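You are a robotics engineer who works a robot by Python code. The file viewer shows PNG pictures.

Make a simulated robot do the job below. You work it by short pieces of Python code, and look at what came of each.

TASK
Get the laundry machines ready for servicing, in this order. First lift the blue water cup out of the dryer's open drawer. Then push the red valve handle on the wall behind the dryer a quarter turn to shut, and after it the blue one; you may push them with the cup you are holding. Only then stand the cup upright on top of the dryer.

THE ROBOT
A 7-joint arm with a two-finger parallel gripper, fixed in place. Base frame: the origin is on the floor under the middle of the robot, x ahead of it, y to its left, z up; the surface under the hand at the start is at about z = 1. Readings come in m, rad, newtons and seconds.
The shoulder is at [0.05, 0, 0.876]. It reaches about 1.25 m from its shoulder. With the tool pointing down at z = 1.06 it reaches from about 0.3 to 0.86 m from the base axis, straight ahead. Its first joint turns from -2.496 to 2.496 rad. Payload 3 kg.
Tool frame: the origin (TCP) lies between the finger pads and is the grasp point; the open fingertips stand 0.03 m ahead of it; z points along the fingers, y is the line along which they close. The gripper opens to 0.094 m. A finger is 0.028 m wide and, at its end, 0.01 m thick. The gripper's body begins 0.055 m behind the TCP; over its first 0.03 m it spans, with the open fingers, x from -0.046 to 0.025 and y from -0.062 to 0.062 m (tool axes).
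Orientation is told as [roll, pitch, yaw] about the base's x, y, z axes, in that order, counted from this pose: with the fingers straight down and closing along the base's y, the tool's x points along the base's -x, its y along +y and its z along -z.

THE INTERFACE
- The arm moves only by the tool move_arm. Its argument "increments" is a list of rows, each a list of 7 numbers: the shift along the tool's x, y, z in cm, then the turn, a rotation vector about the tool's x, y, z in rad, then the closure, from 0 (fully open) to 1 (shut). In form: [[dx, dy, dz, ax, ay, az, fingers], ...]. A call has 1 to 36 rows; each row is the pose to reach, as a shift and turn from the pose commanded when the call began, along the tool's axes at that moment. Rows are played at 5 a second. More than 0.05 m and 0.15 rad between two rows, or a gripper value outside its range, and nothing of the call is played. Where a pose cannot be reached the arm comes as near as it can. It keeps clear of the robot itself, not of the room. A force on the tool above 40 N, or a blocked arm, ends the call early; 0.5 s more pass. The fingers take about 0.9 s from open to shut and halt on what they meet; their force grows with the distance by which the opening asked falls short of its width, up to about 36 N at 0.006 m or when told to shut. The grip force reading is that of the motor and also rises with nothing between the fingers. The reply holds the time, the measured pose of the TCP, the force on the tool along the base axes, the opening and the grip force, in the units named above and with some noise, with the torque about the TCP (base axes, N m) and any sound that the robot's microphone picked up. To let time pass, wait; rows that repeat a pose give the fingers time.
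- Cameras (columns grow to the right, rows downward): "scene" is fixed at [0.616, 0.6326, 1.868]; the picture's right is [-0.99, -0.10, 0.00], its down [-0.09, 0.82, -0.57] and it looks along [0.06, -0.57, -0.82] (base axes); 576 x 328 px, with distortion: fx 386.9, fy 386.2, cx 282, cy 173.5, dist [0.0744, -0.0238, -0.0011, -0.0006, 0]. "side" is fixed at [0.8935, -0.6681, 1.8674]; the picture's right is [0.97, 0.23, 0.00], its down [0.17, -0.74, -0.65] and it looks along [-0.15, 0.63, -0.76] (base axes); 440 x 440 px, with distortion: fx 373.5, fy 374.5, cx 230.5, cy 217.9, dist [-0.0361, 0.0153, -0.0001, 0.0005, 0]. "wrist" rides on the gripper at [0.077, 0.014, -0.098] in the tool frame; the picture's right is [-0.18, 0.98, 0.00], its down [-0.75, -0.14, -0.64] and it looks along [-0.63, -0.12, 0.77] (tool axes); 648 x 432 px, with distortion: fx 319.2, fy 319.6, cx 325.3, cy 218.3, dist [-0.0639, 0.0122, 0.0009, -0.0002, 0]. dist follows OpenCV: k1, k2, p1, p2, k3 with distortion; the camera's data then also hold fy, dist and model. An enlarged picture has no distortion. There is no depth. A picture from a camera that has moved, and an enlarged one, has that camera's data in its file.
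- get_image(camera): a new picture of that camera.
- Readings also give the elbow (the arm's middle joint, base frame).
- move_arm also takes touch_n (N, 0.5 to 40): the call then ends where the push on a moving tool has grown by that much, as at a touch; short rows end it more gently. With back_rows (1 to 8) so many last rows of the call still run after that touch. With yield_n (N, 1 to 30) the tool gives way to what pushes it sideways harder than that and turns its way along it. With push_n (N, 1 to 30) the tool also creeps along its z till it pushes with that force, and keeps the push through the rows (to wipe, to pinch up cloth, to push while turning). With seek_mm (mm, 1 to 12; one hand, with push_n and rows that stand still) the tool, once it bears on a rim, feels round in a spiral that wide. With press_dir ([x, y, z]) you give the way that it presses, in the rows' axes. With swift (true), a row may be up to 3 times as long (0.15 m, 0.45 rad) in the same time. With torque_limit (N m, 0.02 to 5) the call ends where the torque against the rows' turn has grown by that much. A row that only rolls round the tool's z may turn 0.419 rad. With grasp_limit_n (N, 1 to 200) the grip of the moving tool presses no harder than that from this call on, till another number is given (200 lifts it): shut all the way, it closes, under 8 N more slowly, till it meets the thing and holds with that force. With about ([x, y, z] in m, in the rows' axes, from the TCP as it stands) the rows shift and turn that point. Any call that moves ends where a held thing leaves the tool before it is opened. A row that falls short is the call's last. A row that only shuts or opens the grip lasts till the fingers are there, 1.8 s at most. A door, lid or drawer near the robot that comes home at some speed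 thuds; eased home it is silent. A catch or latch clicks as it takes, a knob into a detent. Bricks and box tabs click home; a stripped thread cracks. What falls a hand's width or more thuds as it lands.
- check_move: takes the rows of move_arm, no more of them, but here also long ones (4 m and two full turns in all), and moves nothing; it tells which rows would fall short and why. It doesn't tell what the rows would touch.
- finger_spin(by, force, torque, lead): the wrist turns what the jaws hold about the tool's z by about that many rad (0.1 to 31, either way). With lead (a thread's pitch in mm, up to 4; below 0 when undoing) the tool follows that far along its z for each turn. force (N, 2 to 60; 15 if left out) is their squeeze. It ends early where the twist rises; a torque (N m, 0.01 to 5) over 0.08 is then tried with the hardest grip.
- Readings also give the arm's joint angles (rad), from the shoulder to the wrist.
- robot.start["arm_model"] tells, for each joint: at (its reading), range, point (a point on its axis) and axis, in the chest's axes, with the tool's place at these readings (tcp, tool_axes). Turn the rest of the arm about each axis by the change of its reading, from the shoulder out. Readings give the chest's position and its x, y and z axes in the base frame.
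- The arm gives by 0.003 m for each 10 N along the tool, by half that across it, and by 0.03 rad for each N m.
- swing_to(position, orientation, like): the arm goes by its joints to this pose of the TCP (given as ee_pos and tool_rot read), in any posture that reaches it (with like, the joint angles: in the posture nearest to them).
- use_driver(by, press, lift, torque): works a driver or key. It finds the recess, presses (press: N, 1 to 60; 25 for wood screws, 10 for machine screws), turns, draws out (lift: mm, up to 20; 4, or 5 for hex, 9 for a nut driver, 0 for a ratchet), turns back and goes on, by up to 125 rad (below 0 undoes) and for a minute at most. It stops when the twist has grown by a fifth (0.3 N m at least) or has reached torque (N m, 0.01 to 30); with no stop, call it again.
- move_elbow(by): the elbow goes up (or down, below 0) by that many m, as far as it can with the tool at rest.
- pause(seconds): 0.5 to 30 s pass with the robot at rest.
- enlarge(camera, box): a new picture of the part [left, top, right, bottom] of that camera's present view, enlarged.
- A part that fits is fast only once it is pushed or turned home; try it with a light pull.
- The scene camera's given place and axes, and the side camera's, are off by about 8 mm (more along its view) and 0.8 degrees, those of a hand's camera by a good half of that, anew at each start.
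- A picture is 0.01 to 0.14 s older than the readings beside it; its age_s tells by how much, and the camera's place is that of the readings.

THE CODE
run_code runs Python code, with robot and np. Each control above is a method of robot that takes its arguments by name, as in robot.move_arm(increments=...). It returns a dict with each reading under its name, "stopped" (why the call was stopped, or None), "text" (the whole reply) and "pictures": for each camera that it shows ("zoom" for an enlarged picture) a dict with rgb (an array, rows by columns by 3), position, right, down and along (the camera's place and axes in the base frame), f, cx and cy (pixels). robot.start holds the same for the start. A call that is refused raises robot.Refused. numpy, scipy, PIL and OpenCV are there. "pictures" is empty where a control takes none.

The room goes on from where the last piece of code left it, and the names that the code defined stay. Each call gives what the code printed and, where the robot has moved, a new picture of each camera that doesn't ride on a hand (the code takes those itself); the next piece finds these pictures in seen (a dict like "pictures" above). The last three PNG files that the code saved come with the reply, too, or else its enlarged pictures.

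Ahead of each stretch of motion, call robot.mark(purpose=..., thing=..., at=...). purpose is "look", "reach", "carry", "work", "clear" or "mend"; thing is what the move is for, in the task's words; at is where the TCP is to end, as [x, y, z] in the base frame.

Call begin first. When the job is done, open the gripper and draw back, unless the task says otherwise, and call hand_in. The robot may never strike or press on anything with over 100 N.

Request:
begin()

```text
The code runs in /workdir/runs/start0.
t: 0.0
ee_pos: [0.4961, -0.155, 1.2487]
tool_rot: [0.002, 0.001, -0.001]
wrist_force: [-0.3, 0.0, 0.5]
torque: [0.05, -0.02, 0.0]
width: 0.094
grip_force: 0.0
joint angles: [0.314, 0.035, -0.002, 0.342, -0.002, 0.555, -0.314]
elbow: [0.2423, -0.0588, 1.5344]
chest position: [-0.0003, -0.0074, 0.9633]
chest axes: [[1.0, -0.0004, -0.0001], [0.0004, 1.0, 0.0076], [0.0001, -0.0076, 1.0]]
at 0 s; pictures: scene, side
```

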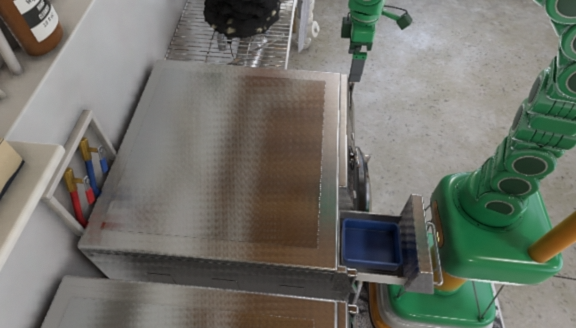

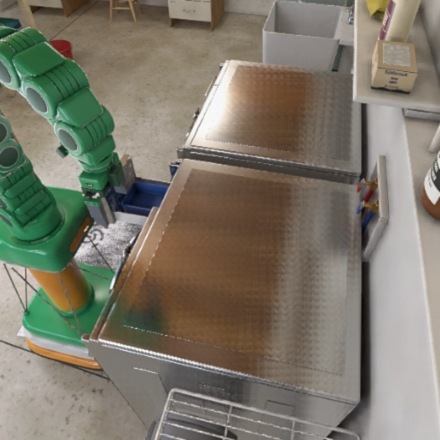

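```python
print(robot.start.keys())
print(robot.start['arm_model'])
for k,v in robot.start['pictures'].items():
    print(k,{a:b for a,b in v.items() if a!='rgb'})
from PIL import Image
r=robot.enlarge(camera='scene',box=[320,180,460,310]); Image.fromarray(r['pictures']['zoom']['rgb']).save('a.png'); z1=r['pictures']['zoom']
print({a:b for a,b in z1.items() if a!='rgb'}, z1['rgb'].shape)
r=robot.enlarge(camera='scene',box=[30,100,160,250]); Image.fromarray(r['pictures']['zoom']['rgb']).save('b.png'); z2=r['pictures']['zoom']
r=robot.get_image(camera='wrist'); w0=r['pictures']['wrist']; Image.fromarray(w0['rgb']).save('c.png')
print({a:b for a,b in w0.items() if a!='rgb'})
print(r['text'])
```

```text
dict_keys(['stopped', 'text', 't', 'ee_pos', 'tool_rot', 'wrist_force', 'torque', 'width', 'grip_force', 'joint angles', 'elbow', 'chest position', 'chest axes', 'pictures', 'arm_model'])
{'at': [0.31451, 0.03438, -0.00209, 0.34243, -0.00209, 0.55536, -0.31329], 'range': [[-2.46091, 2.46091], [-0.41888, 0.64577], [-0.62832, 0.62832], [-0.29671, 0.64577], [-2.86234, 2.86234], [-0.68068, 0.68068], [-3.00197, 3.00197]], 'point': [[0.0499, 0.0067, -0.0863], [0.0579, 0.0059, 0.1621], [0.074, 0.0021, 0.3249], [0.2414, -0.0493, 0.5731], [0.3189, -0.0743, 0.5812], [0.4951, -0.133, 0.4828], [0.4951, -0.1338, 0.4229]], 'axis': [[0.0001, -0.0076, -1.0], [0.9279, 2.8528, -0.0216], [1.8918, -0.6168, -0.2012], [1.2355, 3.8041, -0.0456], [0.9467, -0.3063, 0.0999], [0.9272, 2.8528, -0.0403], [0.0002, -0.0142, -0.9999]], 'slides': [False, False, False, False, False, False, False], 'tcp': [0.4951, -0.1358, 0.2879], 'tool_axes': [[-1.0, 0.0008, -0.0003], [0.0008, 0.9999, -0.0142], [0.0002, -0.0142, -0.9999]]}
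scene {'position': array([0.616 , 0.6326, 1.868 ]), 'right': array([-0.9946, -0.1036,  0.    ]), 'down': array([-0.0851,  0.8167, -0.5707]), 'along': array([ 0.0591, -0.5676, -0.8212]), 'f': 386.9, 'cx': 282.0, 'cy': 173.5, 'fy': 386.2, 'dist': array([ 0.0744, -0.0238, -0.0011, -0.0006,  0.    ]), 'model': 'radial', 'age_s': 0.062}
wrist {'position': array([ 0.4185, -0.1408,  1.3491]), 'right': array([0.1856, 0.9826, 0.0021]), 'down': array([ 0.7544, -0.1438,  0.6405]), 'along': array([ 0.6297, -0.1173, -0.7679]), 'f': 319.2, 'cx': 325.3, 'cy': 218.3, 'fy': 319.6, 'dist': array([-0.0639,  0.0122,  0.0009, -0.0002,  0.    ]), 'model': 'radial', 'age_s': 0.052}
side {'position': array([ 0.8935, -0.6681,  1.8674]), 'right': array([0.9743, 0.2252, 0.    ]), 'down': array([ 0.1713, -0.741 , -0.6493]), 'along': array([-0.1462,  0.6326, -0.7605]), 'f': 373.5, 'cx': 230.5, 'cy': 217.9, 'fy': 374.5, 'dist': array([-0.0361,  0.0153, -0.0001,  0.0005,  0.    ]), 'model': 'radial', 'age_s': 0.106}
{'position': array([0.616 , 0.6326, 1.868 ]), 'right': array([-0.9946, -0.1036,  0.    ]), 'down': array([-0.0851,  0.8167, -0.5707]), 'along': array([ 0.0591, -0.5676, -0.8212]), 'f': 977.5, 'cx': 18.4, 'cy': -16.5, 'age_s': 0.062} (326, 576, 3)
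{'position': array([ 0.4185, -0.1408,  1.3491]), 'right': array([0.1856, 0.9826, 0.0021]), 'down': array([ 0.7544, -0.1438,  0.6405]), 'along': array([ 0.6297, -0.1173, -0.7679]), 'f': 319.2, 'cx': 325.3, 'cy': 218.3, 'fy': 319.6, 'dist': array([-0.0639,  0.0122,  0.0009, -0.0002,  0.    ]), 'model': 'radial', 'age_s': 0.052}
taken
at 0 s; pictures: a.png, b.png, c.png
```

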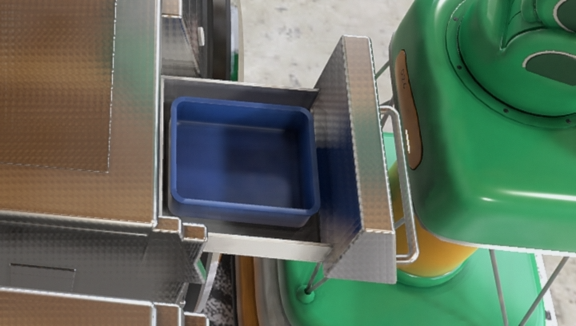

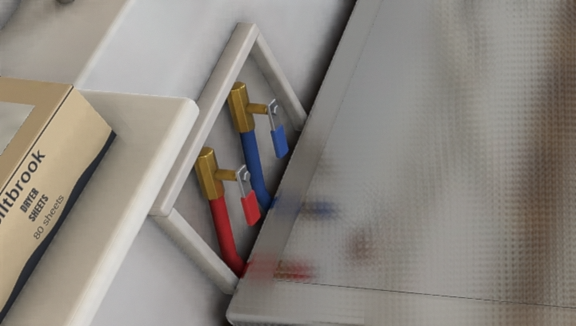

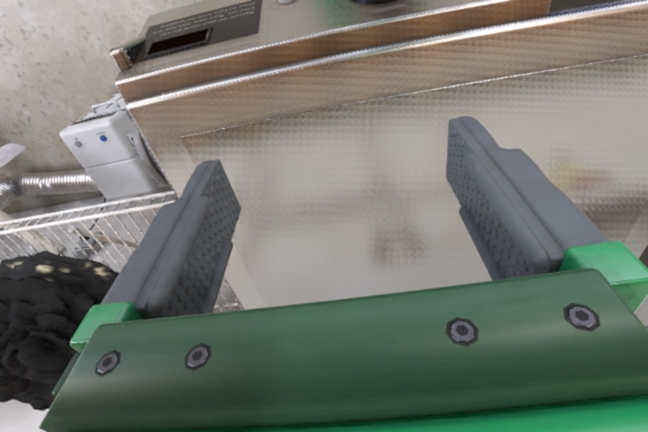

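```python
def zoom(cam,box,fn=None):
    r=robot.enlarge(camera=cam,box=box); z=r['pictures']['zoom']
    if fn: Image.fromarray(z['rgb']).save(fn)
    print(fn,{a:b for a,b in z.items() if a in('f','cx','cy')}, z['rgb'].shape)
    return z
z3=zoom('side',[95,150,185,240],'a.png')
z4=zoom('side',[330,160,410,240],'b.png')
z5=zoom('scene',[45,135,125,230],'c.png')
```

```text
a.png {'f': 1809.9, 'cx': 660.5, 'cy': 331.3} (440, 440, 3)
b.png {'f': 2025.7, 'cx': -540.9, 'cy': 317.4} (440, 440, 3)
c.png {'f': 1344.8, 'cx': 959.3, 'cy': 131.9} (326, 576, 3)
at 0 s; pictures: a.png, b.png, c.png
```

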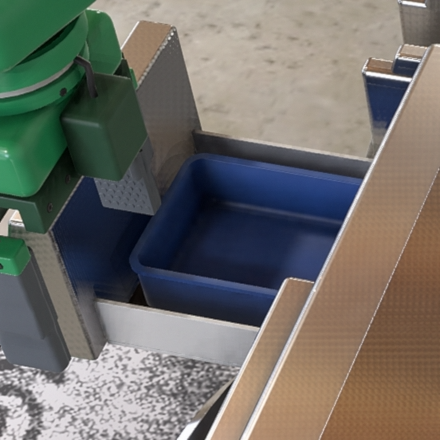

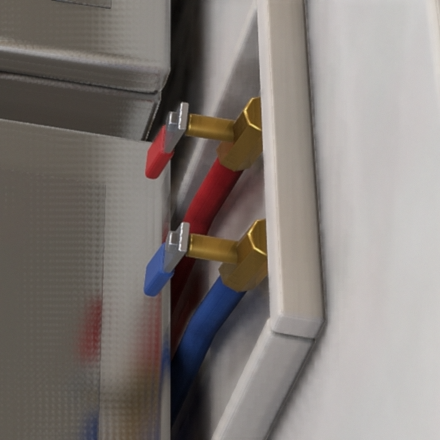

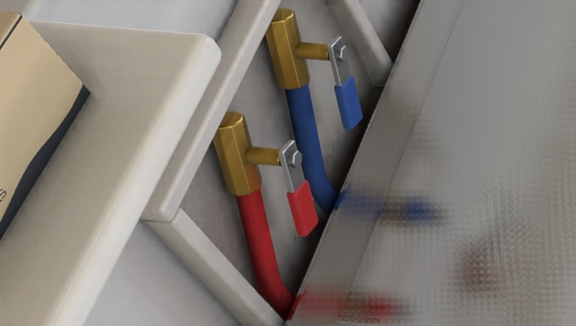

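```python
import cv2
def ray(p,u,v):
    if 'dist' in p:
        K=np.array([[p['f'],0,p['cx']],[0,p.get('fy',p['f']),p['cy']],[0,0,1]])
        x,y=cv2.undistortPoints(np.array([[[u,v]]],float),K,np.array(p['dist'],float))[0,0]
    else:
        x=(u-p['cx'])/p['f']; y=(v-p['cy'])/p['f']
    d=p['along']+x*p['right']+y*p['down']
    return np.array(p['position']),d/np.linalg.norm(d)
def tri(*obs):
    A=np.zeros((3,3));b=np.zeros(3);R=[]
    for p,u,v in obs:
        o,d=ray(p,u,v);M=np.eye(3)-np.outer(d,d);A+=M;b+=M@o;R.append((o,M))
    X=np.linalg.solve(A,b)
    return X.round(4),[round(float(np.linalg.norm(M@(X-o))),4) for o,M in R]
def onz(p,u,v,z,ax=2):
    o,d=ray(p,u,v); return (o+d*(z-o[ax])/d[ax]).round(4)
def proj(p,X):
    X=np.array(X)-p['position']; x,y,z=X@p['right'],X@p['down'],X@p['along']; x/=z;y/=z
    if 'dist' in p:
        k1,k2,p1,p2,k3=p['dist'];r2=x*x+y*y;s=1+k1*r2+k2*r2*r2
        x,y=x*s+2*p1*x*y+p2*(r2+2*x*x),y*s+p1*(r2+2*y*y)+2*p2*x*y
    return np.array([p['cx']+p['f']*x,p['cy']+p.get('fy',p['f'])*y])
S=robot.start['pictures']['scene'];D=robot.start['pictures']['side']
def up(z,fn,k=2):
    Image.fromarray(z['rgb']).resize((z['rgb'].shape[1]*k,z['rgb'].shape[0]*k),Image.BICUBIC).save(fn)
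z6=zoom('scene',[55,160,100,215]); up(z6,'a.png')
z7=zoom('side',[352,172,392,232]); up(z7,'b.png')
z8=zoom('scene',[335,205,415,280]); up(z8,'c.png')
print('red pivot',tri((z5,293,157),(z4,177,120)))
print('blue pivot',tri((z5,339,52),(z4,177,240)))
print('red tip',tri((z5,306,233),(z4,152,176)))
print('blue tip',tri((z5,353,126),(z4,150,293)))
```

```text
None {'f': 2328.4, 'cx': 1494.7, 'cy': 79.5} (326, 576, 3)
None {'f': 2731.6, 'cx': -819.7, 'cy': 336.6} (440, 440, 3)
None {'f': 1688.6, 'cx': -115.1, 'cy': -136.8} (326, 576, 3)
red pivot (array([1.0996, 0.182 , 1.1186]), [0.0104, 0.0104])
blue pivot (array([1.1006, 0.0929, 1.1187]), [0.0112, 0.0112])
red tip (array([1.1049, 0.2044, 1.0559]), [0.0129, 0.0129])
blue tip (array([1.1045, 0.1135, 1.0566]), [0.013, 0.013])
at 0 s; pictures: a.png, b.png, c.png
```

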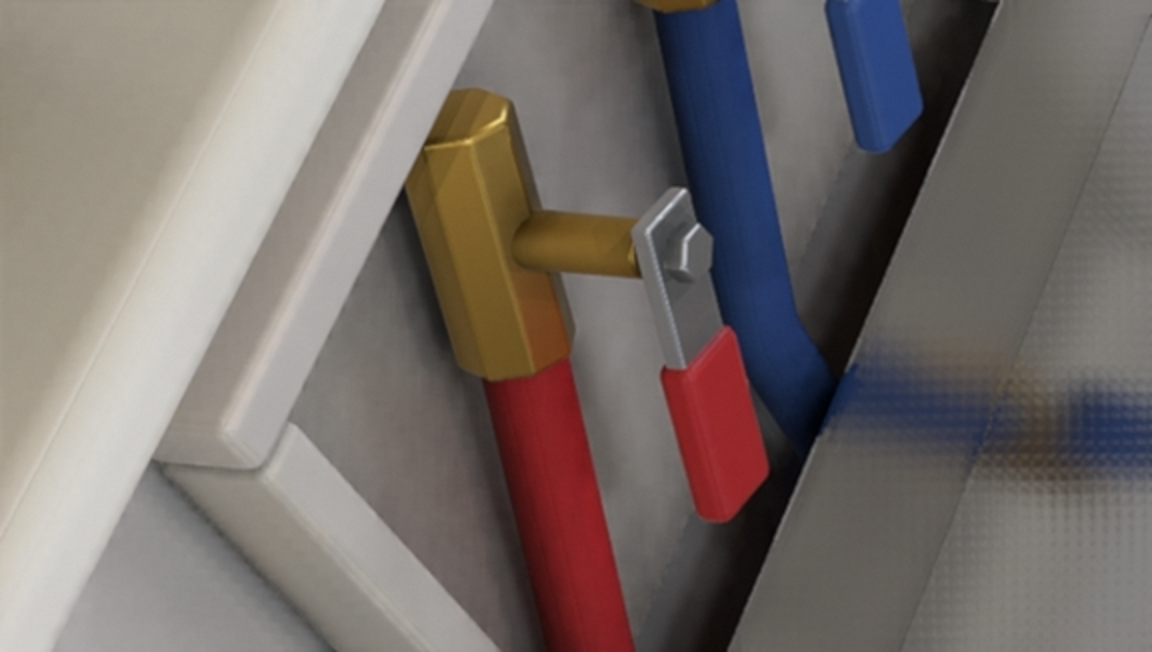

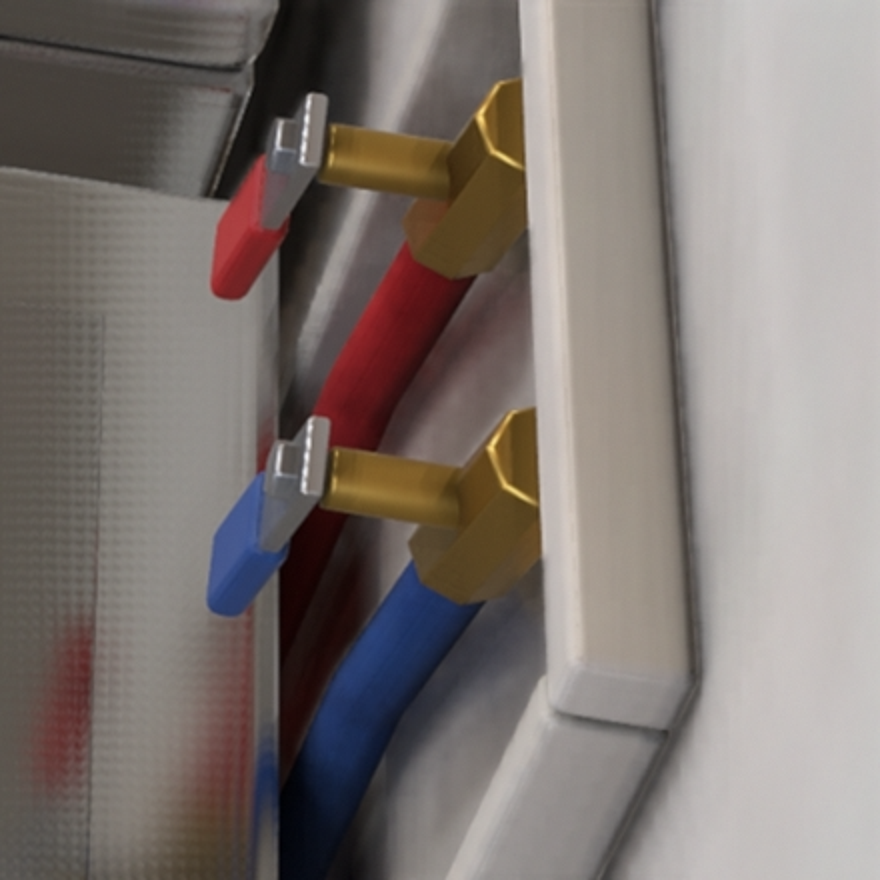

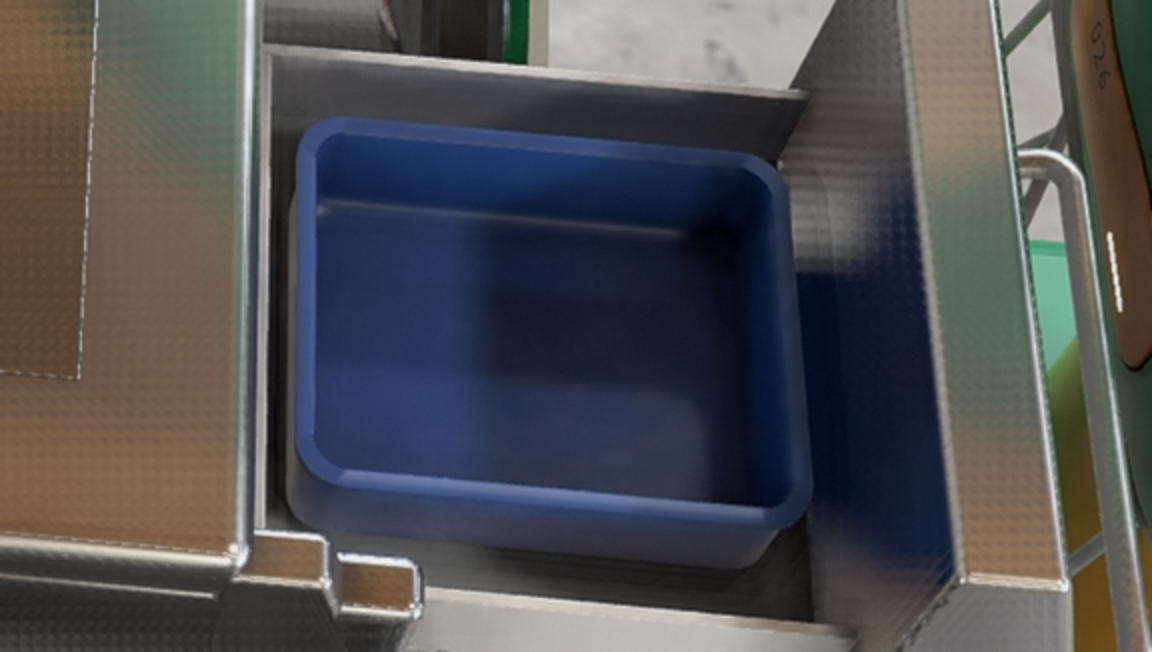

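```python
import io,contextlib
def mosaic(cam,P,k=5,region=None):
    H,W=P['rgb'].shape[:2]
    f=P['f']*k; cx=P['cx']*k; cy=P['cy']*k
    out=np.zeros((H*k,W*k,3),np.uint8)
    bw,bh=(W/k*0.95,H/k*0.95)
    x0,y0,x1,y1=region or (0,0,W,H)
    xs=np.linspace(x0,x1-bw,max(1,int(np.ceil((x1-x0)/bw*1.15)))); ys=np.linspace(y0,y1-bh,max(1,int(np.ceil((y1-y0)/bh*1.15))))
    for x in xs:
        for y in ys:
            z=robot.enlarge(camera=cam,box=[int(x),int(y),int(x+bw),int(y+bh)])['pictures']['zoom']
            s=f/z['f']; M=np.array([[s,0,cx-s*z['cx']],[0,s,cy-s*z['cy']]])
            im=cv2.warpAffine(z['rgb'],M,(W*k,H*k),flags=cv2.INTER_CUBIC)
            m=np.zeros(z['rgb'].shape[:2],np.uint8); m[3:-3,3:-3]=1
            m=cv2.warpAffine(m,M,(W*k,H*k),flags=cv2.INTER_NEAREST)>0
            out[m]=im[m]
    return dict(rgb=out,f=f,cx=cx,cy=cy,position=z['position'],right=z['right'],down=z['down'],along=z['along'])
MS=mosaic('scene',S); MD=mosaic('side',D)
def crop(p,box,fn,k=None,step=50,pts=None):
    x0,y0,x1,y1=box
    k=k or min(1200/(x1-x0),1000/(y1-y0))
    M=np.array([[k,0,-k*x0],[0,k,-k*y0]],float)
    im=cv2.warpAffine(p['rgb'],M,(int((x1-x0)*k),int((y1-y0)*k)),flags=cv2.INTER_CUBIC)
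    if step:
      for x in range(int(np.ceil(x0/step))*step,x1,step):
        X=int(round((x-x0)*k)); cv2.line(im,(X,0),(X,8),(255,255,0),1); cv2.putText(im,str(x),(X+2,20),0,0.4,(255,255,0),1)
        for y in range(int(np.ceil(y0/step))*step,y1,step):
            cv2.circle(im,(X,int(round((y-y0)*k))),1,(255,255,0),-1)
      for y in range(int(np.ceil(y0/step))*step,y1,step):
        Y=int(round((y-y0)*k)); cv2.line(im,(0,Y),(8,Y),(255,255,0),1); cv2.putText(im,str(y),(10,Y+4),0,0.4,(255,255,0),1)
    if pts is not None:
        for q in pts:
            cv2.drawMarker(im,(int(round((q[0]-x0)*k)),int(round((q[1]-y0)*k))),(255,0,255),cv2.MARKER_CROSS,9,1)
    Image.fromarray(im).save(fn)
Image.fromarray(MS['rgb']).resize((1440,820),Image.LANCZOS).save('a.png')
Image.fromarray(MD['rgb']).resize((1100,1100),Image.LANCZOS).save('b.png')
```

```text
at 0 s; pictures: a.png, b.png
```

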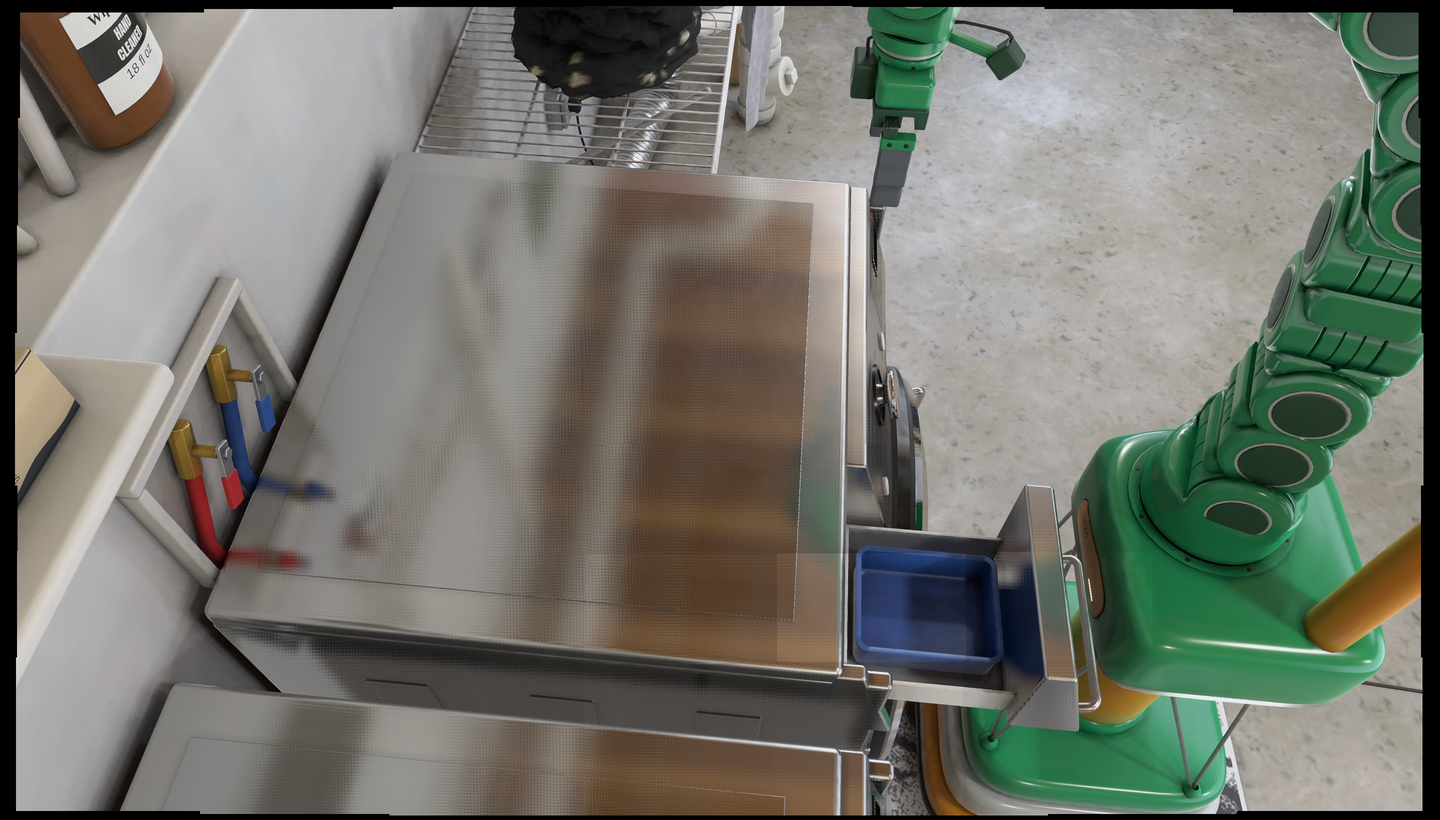

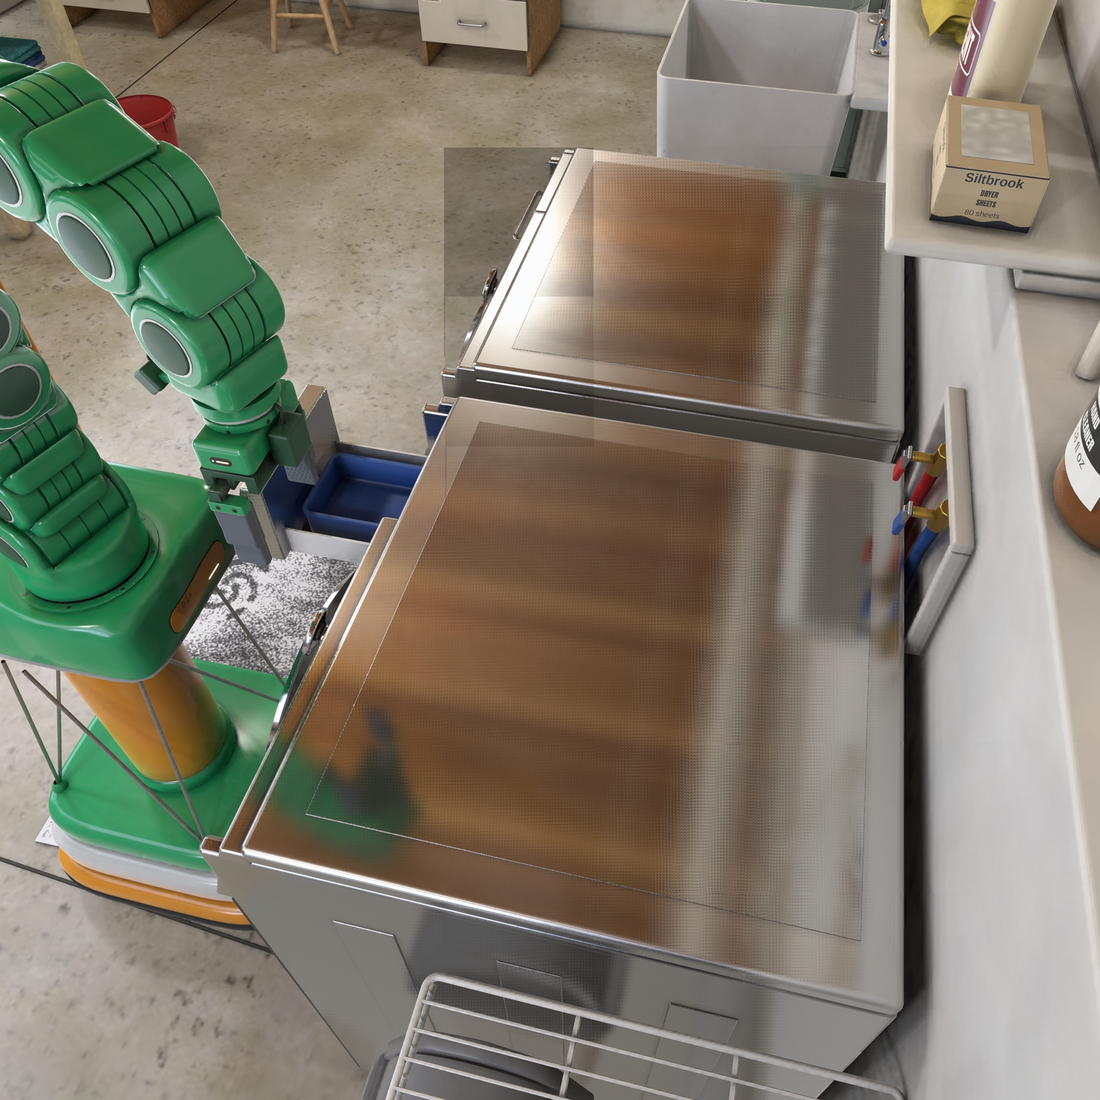

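```python
crop(MS,[1600,150,2100,500],'a.png')
crop(MD,[350,700,950,1200],'b.png')
crop(MS,[1540,920,2260,1500],'c.png')
for s in(-1,1):
    X=np.array([0.4961,-0.155+s*0.052,1.2187]); print(proj(MS,X),proj(MD,X))
```

```text
[1807.8970166   279.16348812] [ 524.89582511 1114.86399579]
[1810.69991544  416.48251535] [618.44510884 954.68931673]
at 0 s; pictures: a.png, b.png, c.png
```

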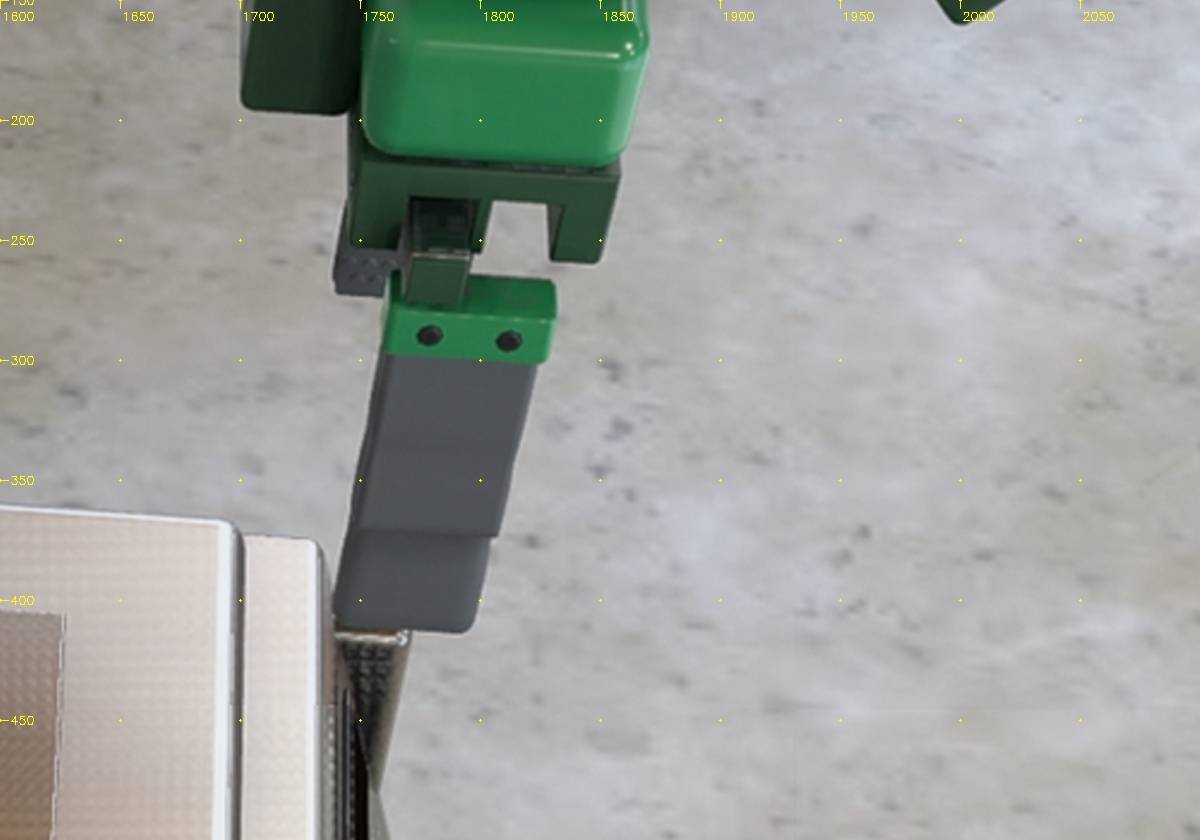

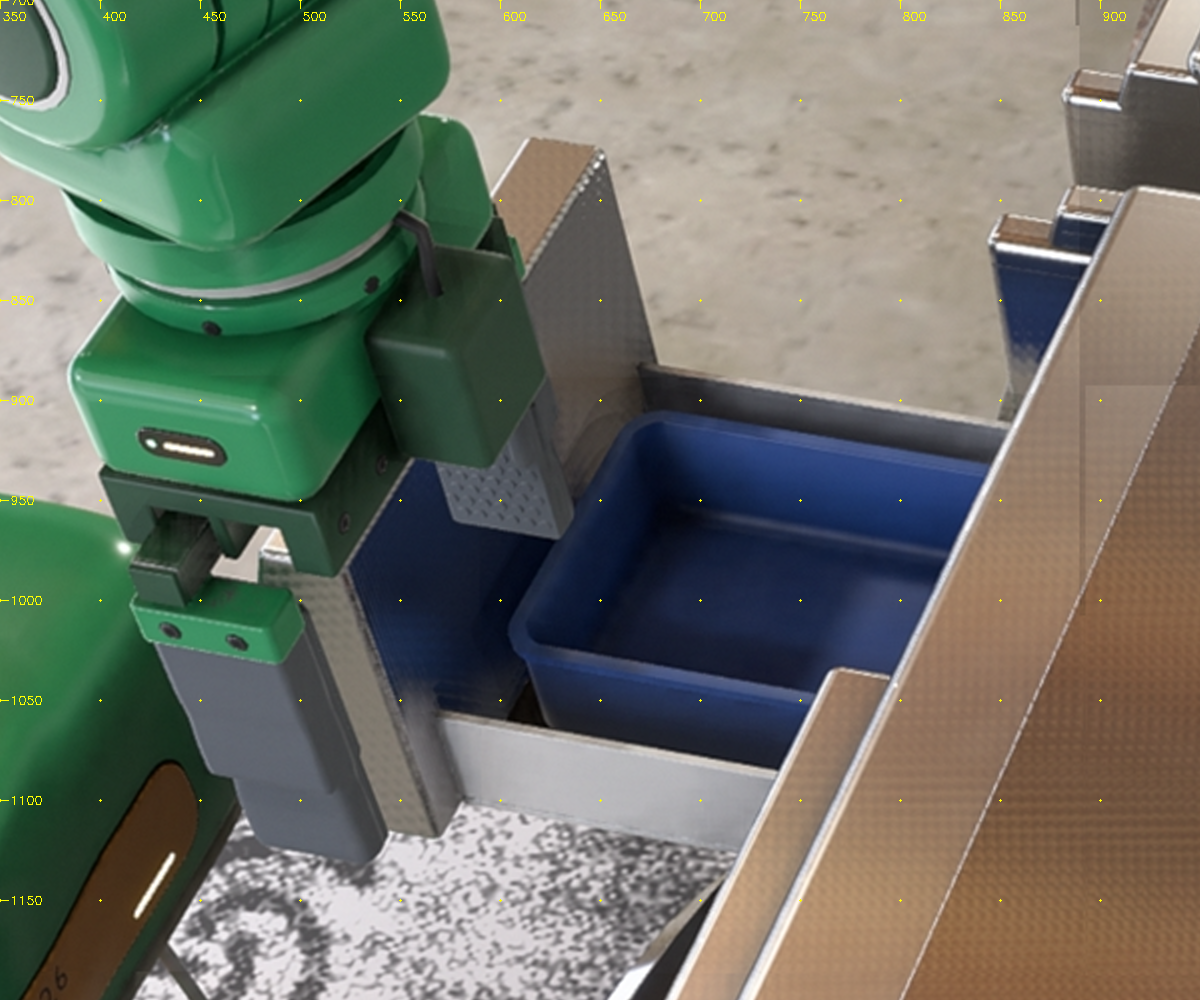

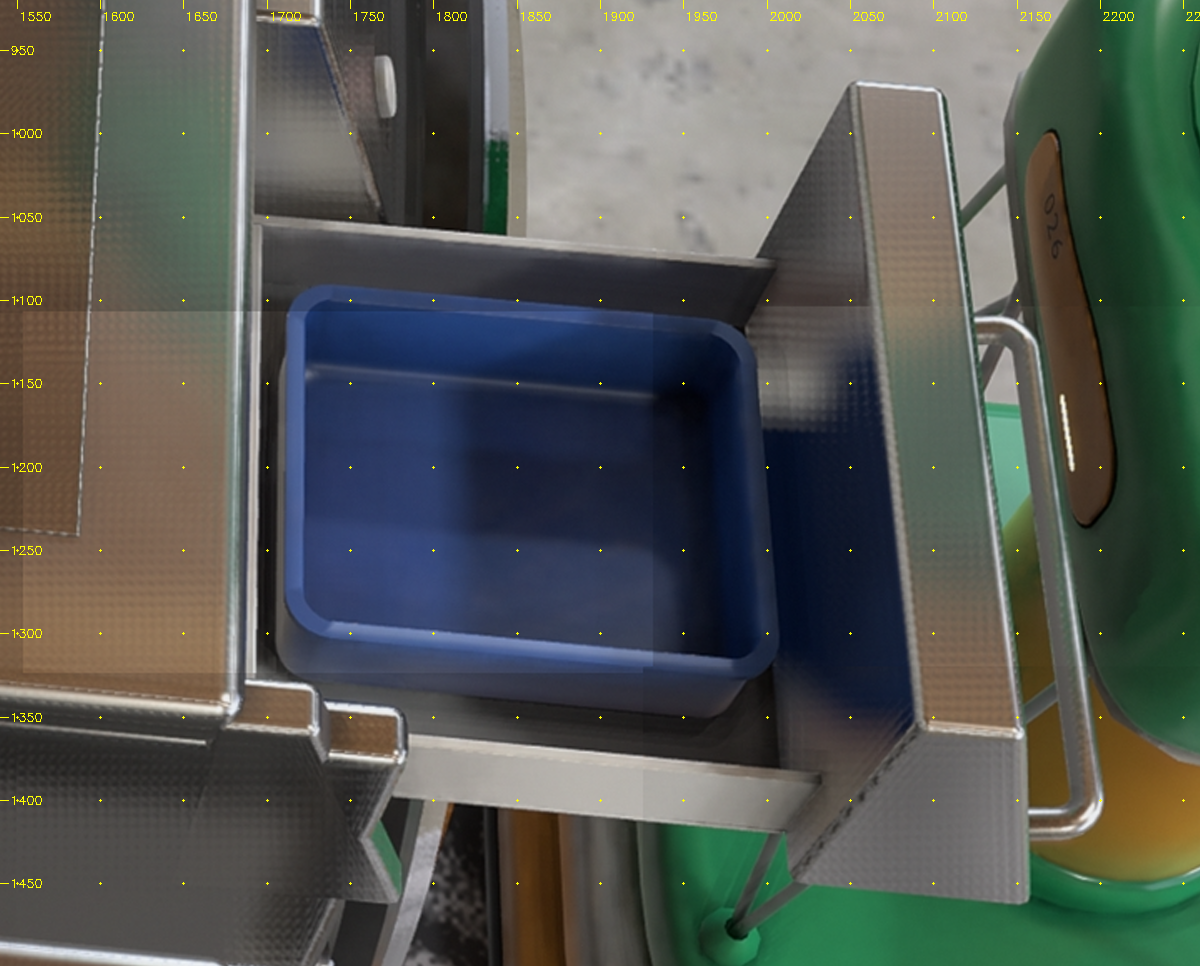

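```python
def sheet(items,fn,r=40,k=4,cols=4):
    tiles=[]
    for p,(x,y) in items:
        x=int(round(x));y=int(round(y))
        M=np.array([[k,0,-k*(x-r)],[0,k,-k*(y-r)]],float)
        im=cv2.warpAffine(p['rgb'],M,(2*r*k,2*r*k),flags=cv2.INTER_CUBIC)
        for a in range(-r,r,10):
            for b in range(-r,r,10):
                cv2.circle(im,((a+r)*k,(b+r)*k),1,(255,255,0),-1)
        cv2.drawMarker(im,(r*k,r*k),(255,0,255),cv2.MARKER_CROSS,9,1)
        cv2.putText(im,f'{x},{y}',(4,14),0,0.5,(0,255,255),1)
        im[:, -1]=0; im[-1]=0
        tiles.append(im)
    while len(tiles)%cols: tiles.append(np.zeros_like(tiles[0]))
    Image.fromarray(np.vstack([np.hstack(tiles[i:i+cols]) for i in range(0,len(tiles),cols)])).save(fn)
sheet([(MS,(1627,406)),(MS,(1587,1241)),(MS,(522,1142)),(MS,(826,344)),(MD,(614,1630)),(MD,(958,844)),(MD,(1748,962)),(MD,(1722,1879)),
 (MS,(378,1474)),(MS,(1570,1594)),(MD,(1758,805)),(MD,(1026,698))],'a.png')
crop(MS,[200,520,660,1260],'b.png')
crop(MD,[1700,740,2000,1340],'c.png')
```

```text
at 0 s; pictures: a.png, b.png, c.png
```

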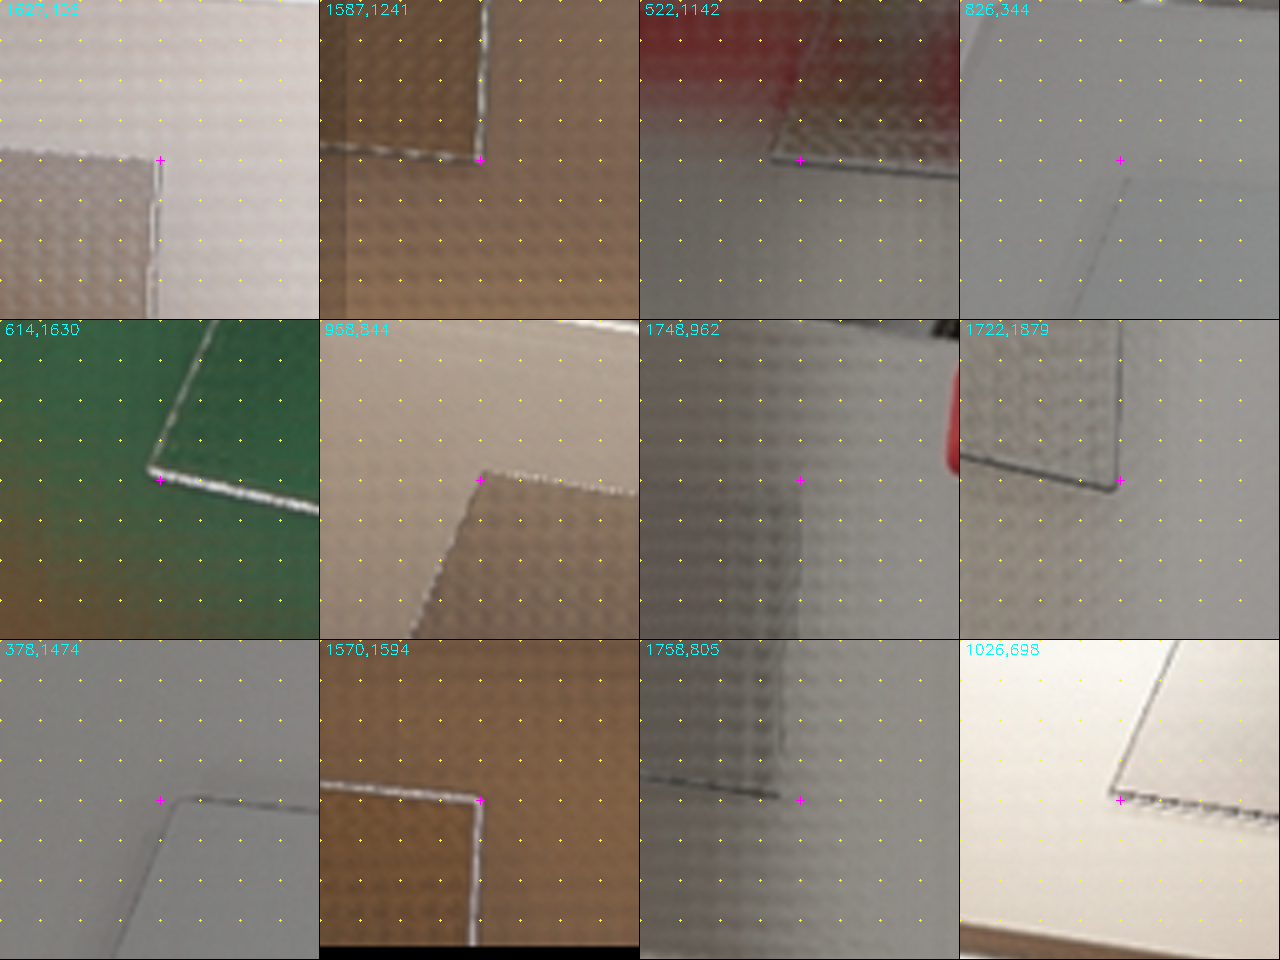

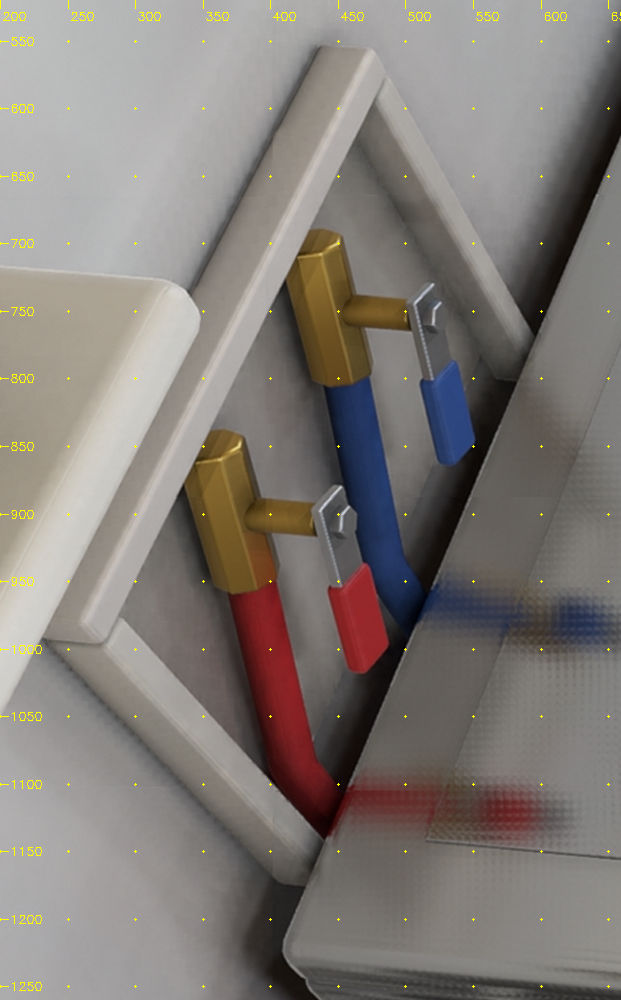

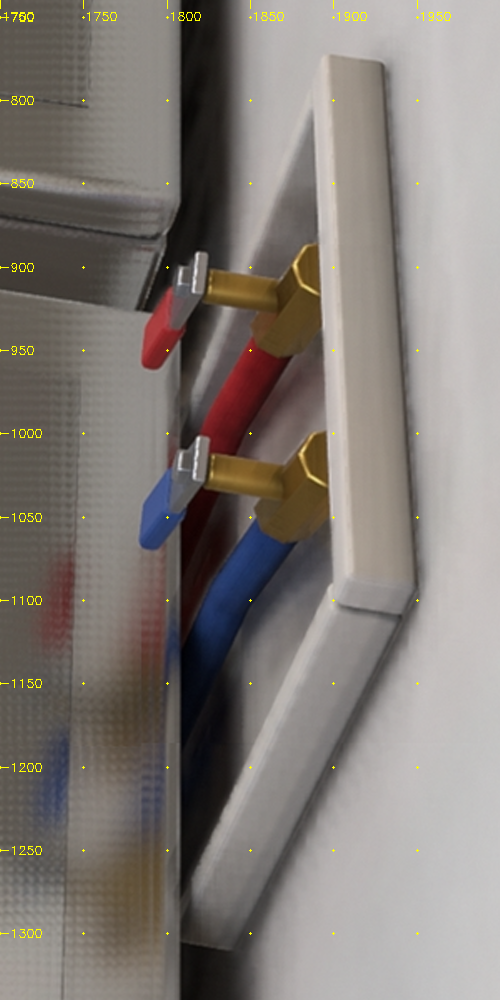

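```python
from scipy.optimize import least_squares
from scipy.spatial.transform import Rotation as Rot
def adj(p,q):
    R=Rot.from_rotvec(q[3:6]).as_matrix(); o=dict(p)
    o['position']=p['position']+q[:3]
    for k in('right','down','along'): o[k]=R@p[k]
    return o
pts={'P1':((1626.5,406),(611.5,1627),1),'P2':((1586.5,1240.5),(959,842),1),'P3':((515,1141.5),(1748,963),2),'P4':((828,348),(1721,1881),1.5),
'P5':((382,1473.5),(1753,804),1.5),'P6':((1570,1594),(1024,696),1),'rn':((458,906),(1808,910),2),'bn':((522,755),(1808,1021),2),
'd1':((2092,1357),(651,775),2),'d2':((2153,1361),(614,770),2),'d3':((2105,973),(480,976),3),'f1':((436,553),(1947,1093),3),'f2':((475,556),(1905,1088),3)}
names=list(pts)
T0=np.array([0.4961,-0.155,1.2487])
known=[(0,T0+[0,0.057,-0.03],(1768,413)),(0,T0+[0.014,-0.047,-0.03],(1739,273)),(1,T0+[0,-0.057,-0.03],(505,1127)),(1,T0+[0,0.047,-0.03],(602.5,965.5))]
X0=np.array([tri((MS,*pts[n][0]),(MD,*pts[n][1]))[0] for n in names])
def res(v):
    a=adj(MS,v[:6]);b=adj(MD,v[6:12]);X=v[12:].reshape(-1,3);r=[]
    for n,x in zip(names,X):
        r+=list((proj(a,x)-pts[n][0])/pts[n][2])+list((proj(b,x)-pts[n][1])/pts[n][2])
    for c,x,uv in known: r+=list((proj((a,b)[c],x)-uv)/2.5)
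    for q in(v[:6],v[6:12]): r+=list(q[:3]/0.008)+list(q[3:]/0.012)
    z=X[:4,2]; r+=list((z-z.mean())/0.0005); r+=[(X[4,2]-X[5,2])/0.0005]
    r+=[(X[1]-X[0])@(X[3]-X[0])/0.5/0.001]+list((X[0]+X[2]-X[1]-X[3])[:2]/0.001)
    return np.array(r)
s=least_squares(res,np.r_[np.zeros(12),X0.ravel()])
np.set_printoptions(precision=4,suppress=True,linewidth=150)
print(s.x[:12]); print(np.round(s.fun,1))
qS,qD=s.x[:6],s.x[6:12]
CS,CD=adj(MS,qS),adj(MD,qD)
for n,x in zip(names,s.x[12:].reshape(-1,3)): print(n,x)
print('P1 in wrist',proj(w0,s.x[12:15]))
crop(w0,[100,60,300,200],'a.png',step=10)
```

```text
[-0.0077  0.0004  0.0033  0.0059  0.0091 -0.0093  0.0017  0.0022 -0.0031  0.003  -0.0012 -0.0025]
[-0.2 -0.1 -0.1  0.3  0.2 -0.1  0.2 -0.6 -0.5  0.  -0.2  1.2 -0.4  0.1 -0.5 -0.4  0.1 -0.2  0.2 -0.6 -0.2  0.2 -0.4  0.3 -0.5 -0.1 -0.6  0.2  0.2
  0.   0.3 -0.1  0.2 -0.1  0.3  0.1  0.1 -0.   0.1  0.   0.  -0.   0.   0.   0.6  0.1  0.6 -0.2  0.7  0.1  0.7 -0.2  0.2 -0.   0.1  0.   0.5  0.1
 -0.3 -0.1 -1.   0.1  0.4  0.5  0.8 -0.8  0.2  0.3 -0.4  0.3 -0.1 -0.2  0.1 -0.3  0.3 -0.  -0.2 -0.1 -0.5  0.5]
P1 [ 0.5511 -0.3395  1.0004]
P2 [0.5518 0.247  1.0002]
P3 [1.0831 0.2467 1.0005]
P4 [ 1.0829 -0.3402  1.0004]
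P5 [1.084  0.4113 0.9998]
P6 [0.552  0.4122 0.9999]
rn [1.0912 0.1813 1.1128]
bn [1.0921 0.0922 1.1129]
d1 [0.3104 0.2774 0.9888]
d2 [0.2819 0.2766 0.9888]
d3 [0.282  0.0624 0.9904]
f1 [1.147  0.0087 1.162 ]
f2 [1.1273 0.0082 1.1613]
P1 in wrist [181.7153 138.9056]
at 0 s; pictures: a.png
```

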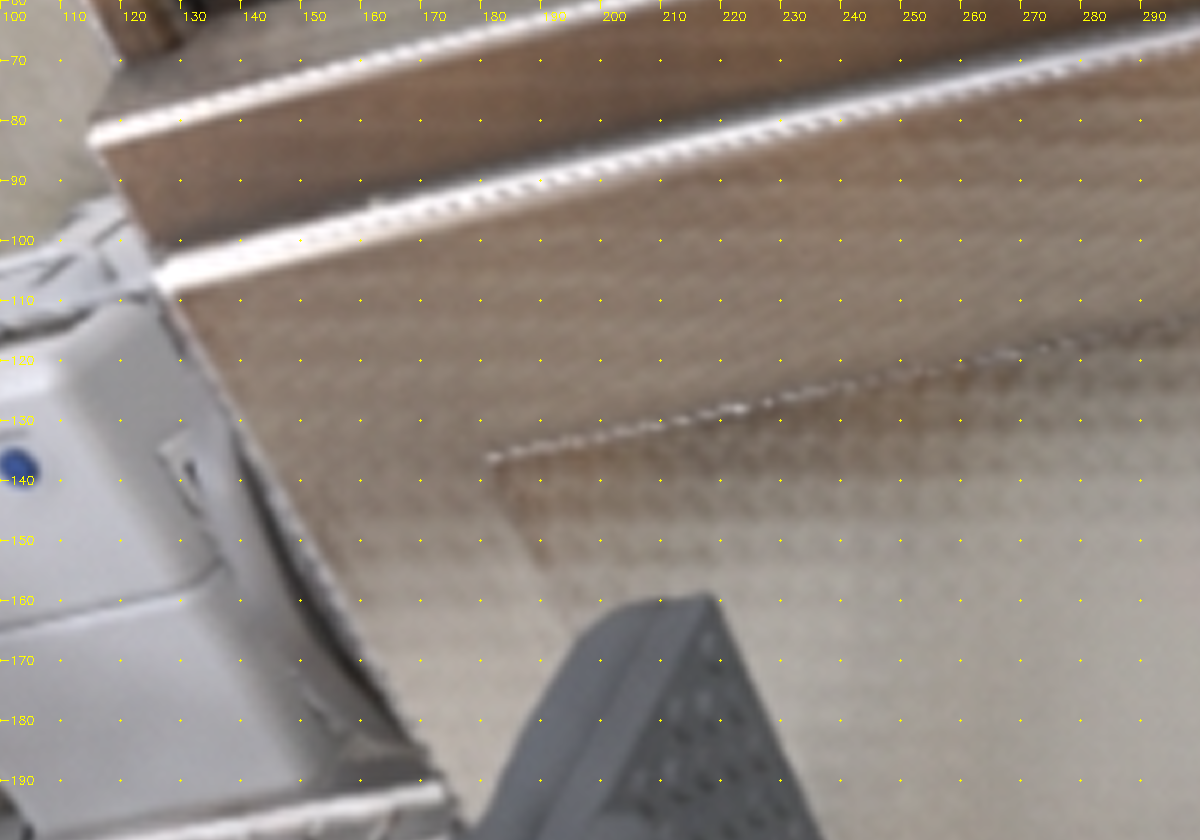

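```python
for z in (0.90,0.91,0.92,0.93,0.94):
    print(z)
    print(' S y-',onz(CS,1745,1091,z),onz(CS,1965,1112,z),' D y-',onz(CD,620,1030,z),onz(CD,750,1052,z))
    print(' S y+',onz(CS,1740,1303,z),onz(CS,1975,1326,z),' D y+',onz(CD,685,906,z),onz(CD,840,932,z))
    print(' S x-',onz(CS,1994,1150,z),onz(CS,2006,1295,z),' D x-',onz(CD,607,1010,z),onz(CD,660,917,z), 'S x+',onz(CS,1712,1120,z),onz(CS,1711,1275,z))
print('drawer wall top y- ',tri((CS,2003,1077),(CD,571,1056)),'y+',tri((CS,2032,1384),(CD,670,883)))
print('drawer wall bottom y-', onz(CD,582,1099,0.3104,0),'y+',onz(CS,2013,1419,0.3104,0))
print('dryer front top', onz(CS,1686,1000,1.0),onz(CS,1680,1342,1.0),'back',onz(CS,412,1218,1.0),onz(CS,794,308,1.0))
print('panel',tri((CS,1730,932),(CD,766,1036)), tri((CS,1728,1331),(CD,886,794)), tri((CS,1780,1346),(CD,851,808)))
crop(MS,[400,720,580,1040],'a.png',step=10)
crop(MD,[1760,870,1900,1090],'b.png',step=10)
crop(MS,[1680,1060,2040,1400],'c.png',step=20)
```

```text
0.9
 S y- [0.4601 0.1034 0.9   ] [0.337  0.1045 0.9   ]  D y- [0.3375 0.1114 0.9   ] [0.4334 0.1123 0.9   ]
 S y+ [0.4631 0.23   0.9   ] [0.3402 0.2307 0.9   ]  D y+ [0.3341 0.2387 0.9   ] [0.4553 0.2384 0.9   ]
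 S x- [0.3225 0.1267 0.9   ] [0.3226 0.2118 0.9   ]  D x- [0.3208 0.1272 0.9   ] [0.3206 0.2235 0.9   ] S x+ [0.4785 0.1235 0.9   ] [0.4785 0.2158 0.9   ]
0.91
 S y- [0.4616 0.1088 0.91  ] [0.3398 0.1099 0.91  ]  D y- [0.3433 0.1033 0.91  ] [0.4382 0.1042 0.91  ]
 S y+ [0.4646 0.2342 0.91  ] [0.3429 0.2349 0.91  ]  D y+ [0.3399 0.2293 0.91  ] [0.4598 0.2291 0.91  ]
 S x- [0.3254 0.1319 0.91  ] [0.3255 0.2161 0.91  ]  D x- [0.3268 0.119  0.91  ] [0.3266 0.2143 0.91  ] S x+ [0.4799 0.1288 0.91  ] [0.4798 0.2201 0.91  ]
0.92
 S y- [0.4631 0.1143 0.92  ] [0.3426 0.1154 0.92  ]  D y- [0.3491 0.0953 0.92  ] [0.443  0.0962 0.92  ]
 S y+ [0.4661 0.2383 0.92  ] [0.3457 0.239  0.92  ]  D y+ [0.3458 0.2199 0.92  ] [0.4644 0.2197 0.92  ]
 S x- [0.3284 0.1371 0.92  ] [0.3285 0.2204 0.92  ]  D x- [0.3327 0.1107 0.92  ] [0.3325 0.2051 0.92  ] S x+ [0.4812 0.134  0.92  ] [0.4812 0.2244 0.92  ]
0.93
 S y- [0.4647 0.1197 0.93  ] [0.3454 0.1208 0.93  ]  D y- [0.3548 0.0872 0.93  ] [0.4478 0.0881 0.93  ]
 S y+ [0.4676 0.2425 0.93  ] [0.3485 0.2431 0.93  ]  D y+ [0.3516 0.2105 0.93  ] [0.469  0.2103 0.93  ]
 S x- [0.3313 0.1423 0.93  ] [0.3314 0.2248 0.93  ]  D x- [0.3387 0.1025 0.93  ] [0.3385 0.1959 0.93  ] S x+ [0.4825 0.1393 0.93  ] [0.4825 0.2287 0.93  ]
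0.94
 S y- [0.4662 0.1252 0.94  ] [0.3481 0.1262 0.94  ]  D y- [0.3606 0.0791 0.94  ] [0.4526 0.08   0.94  ]
 S y+ [0.4691 0.2466 0.94  ] [0.3512 0.2473 0.94  ]  D y+ [0.3574 0.2011 0.94  ] [0.4735 0.2009 0.94  ]
 S x- [0.3343 0.1475 0.94  ] [0.3343 0.2291 0.94  ]  D x- [0.3447 0.0943 0.94  ] [0.3444 0.1867 0.94  ] S x+ [0.4839 0.1445 0.94  ] [0.4838 0.233  0.94  ]
drawer wall top y-  (array([0.3145, 0.0805, 0.9008]), [0.0003, 0.0003]) y+ (array([0.3133, 0.2595, 0.9   ]), [0.0003, 0.0003])
drawer wall bottom y- [0.3104 0.0818 0.8523] y+ [0.3104 0.2616 0.8524]
dryer front top [0.5059 0.1073 1.    ] [0.5061 0.2935 1.    ] back [1.1178 0.291  1.    ] [ 1.1161 -0.3776  1.    ]
panel (array([0.4813, 0.0555, 0.9891]), [0.0002, 0.0002]) (array([0.4847, 0.2856, 0.9981]), [0.0013, 0.0013]) (array([0.4573, 0.2839, 0.9812]), [0.0011, 0.0011])
at 0 s; pictures: a.png, b.png, c.png
```

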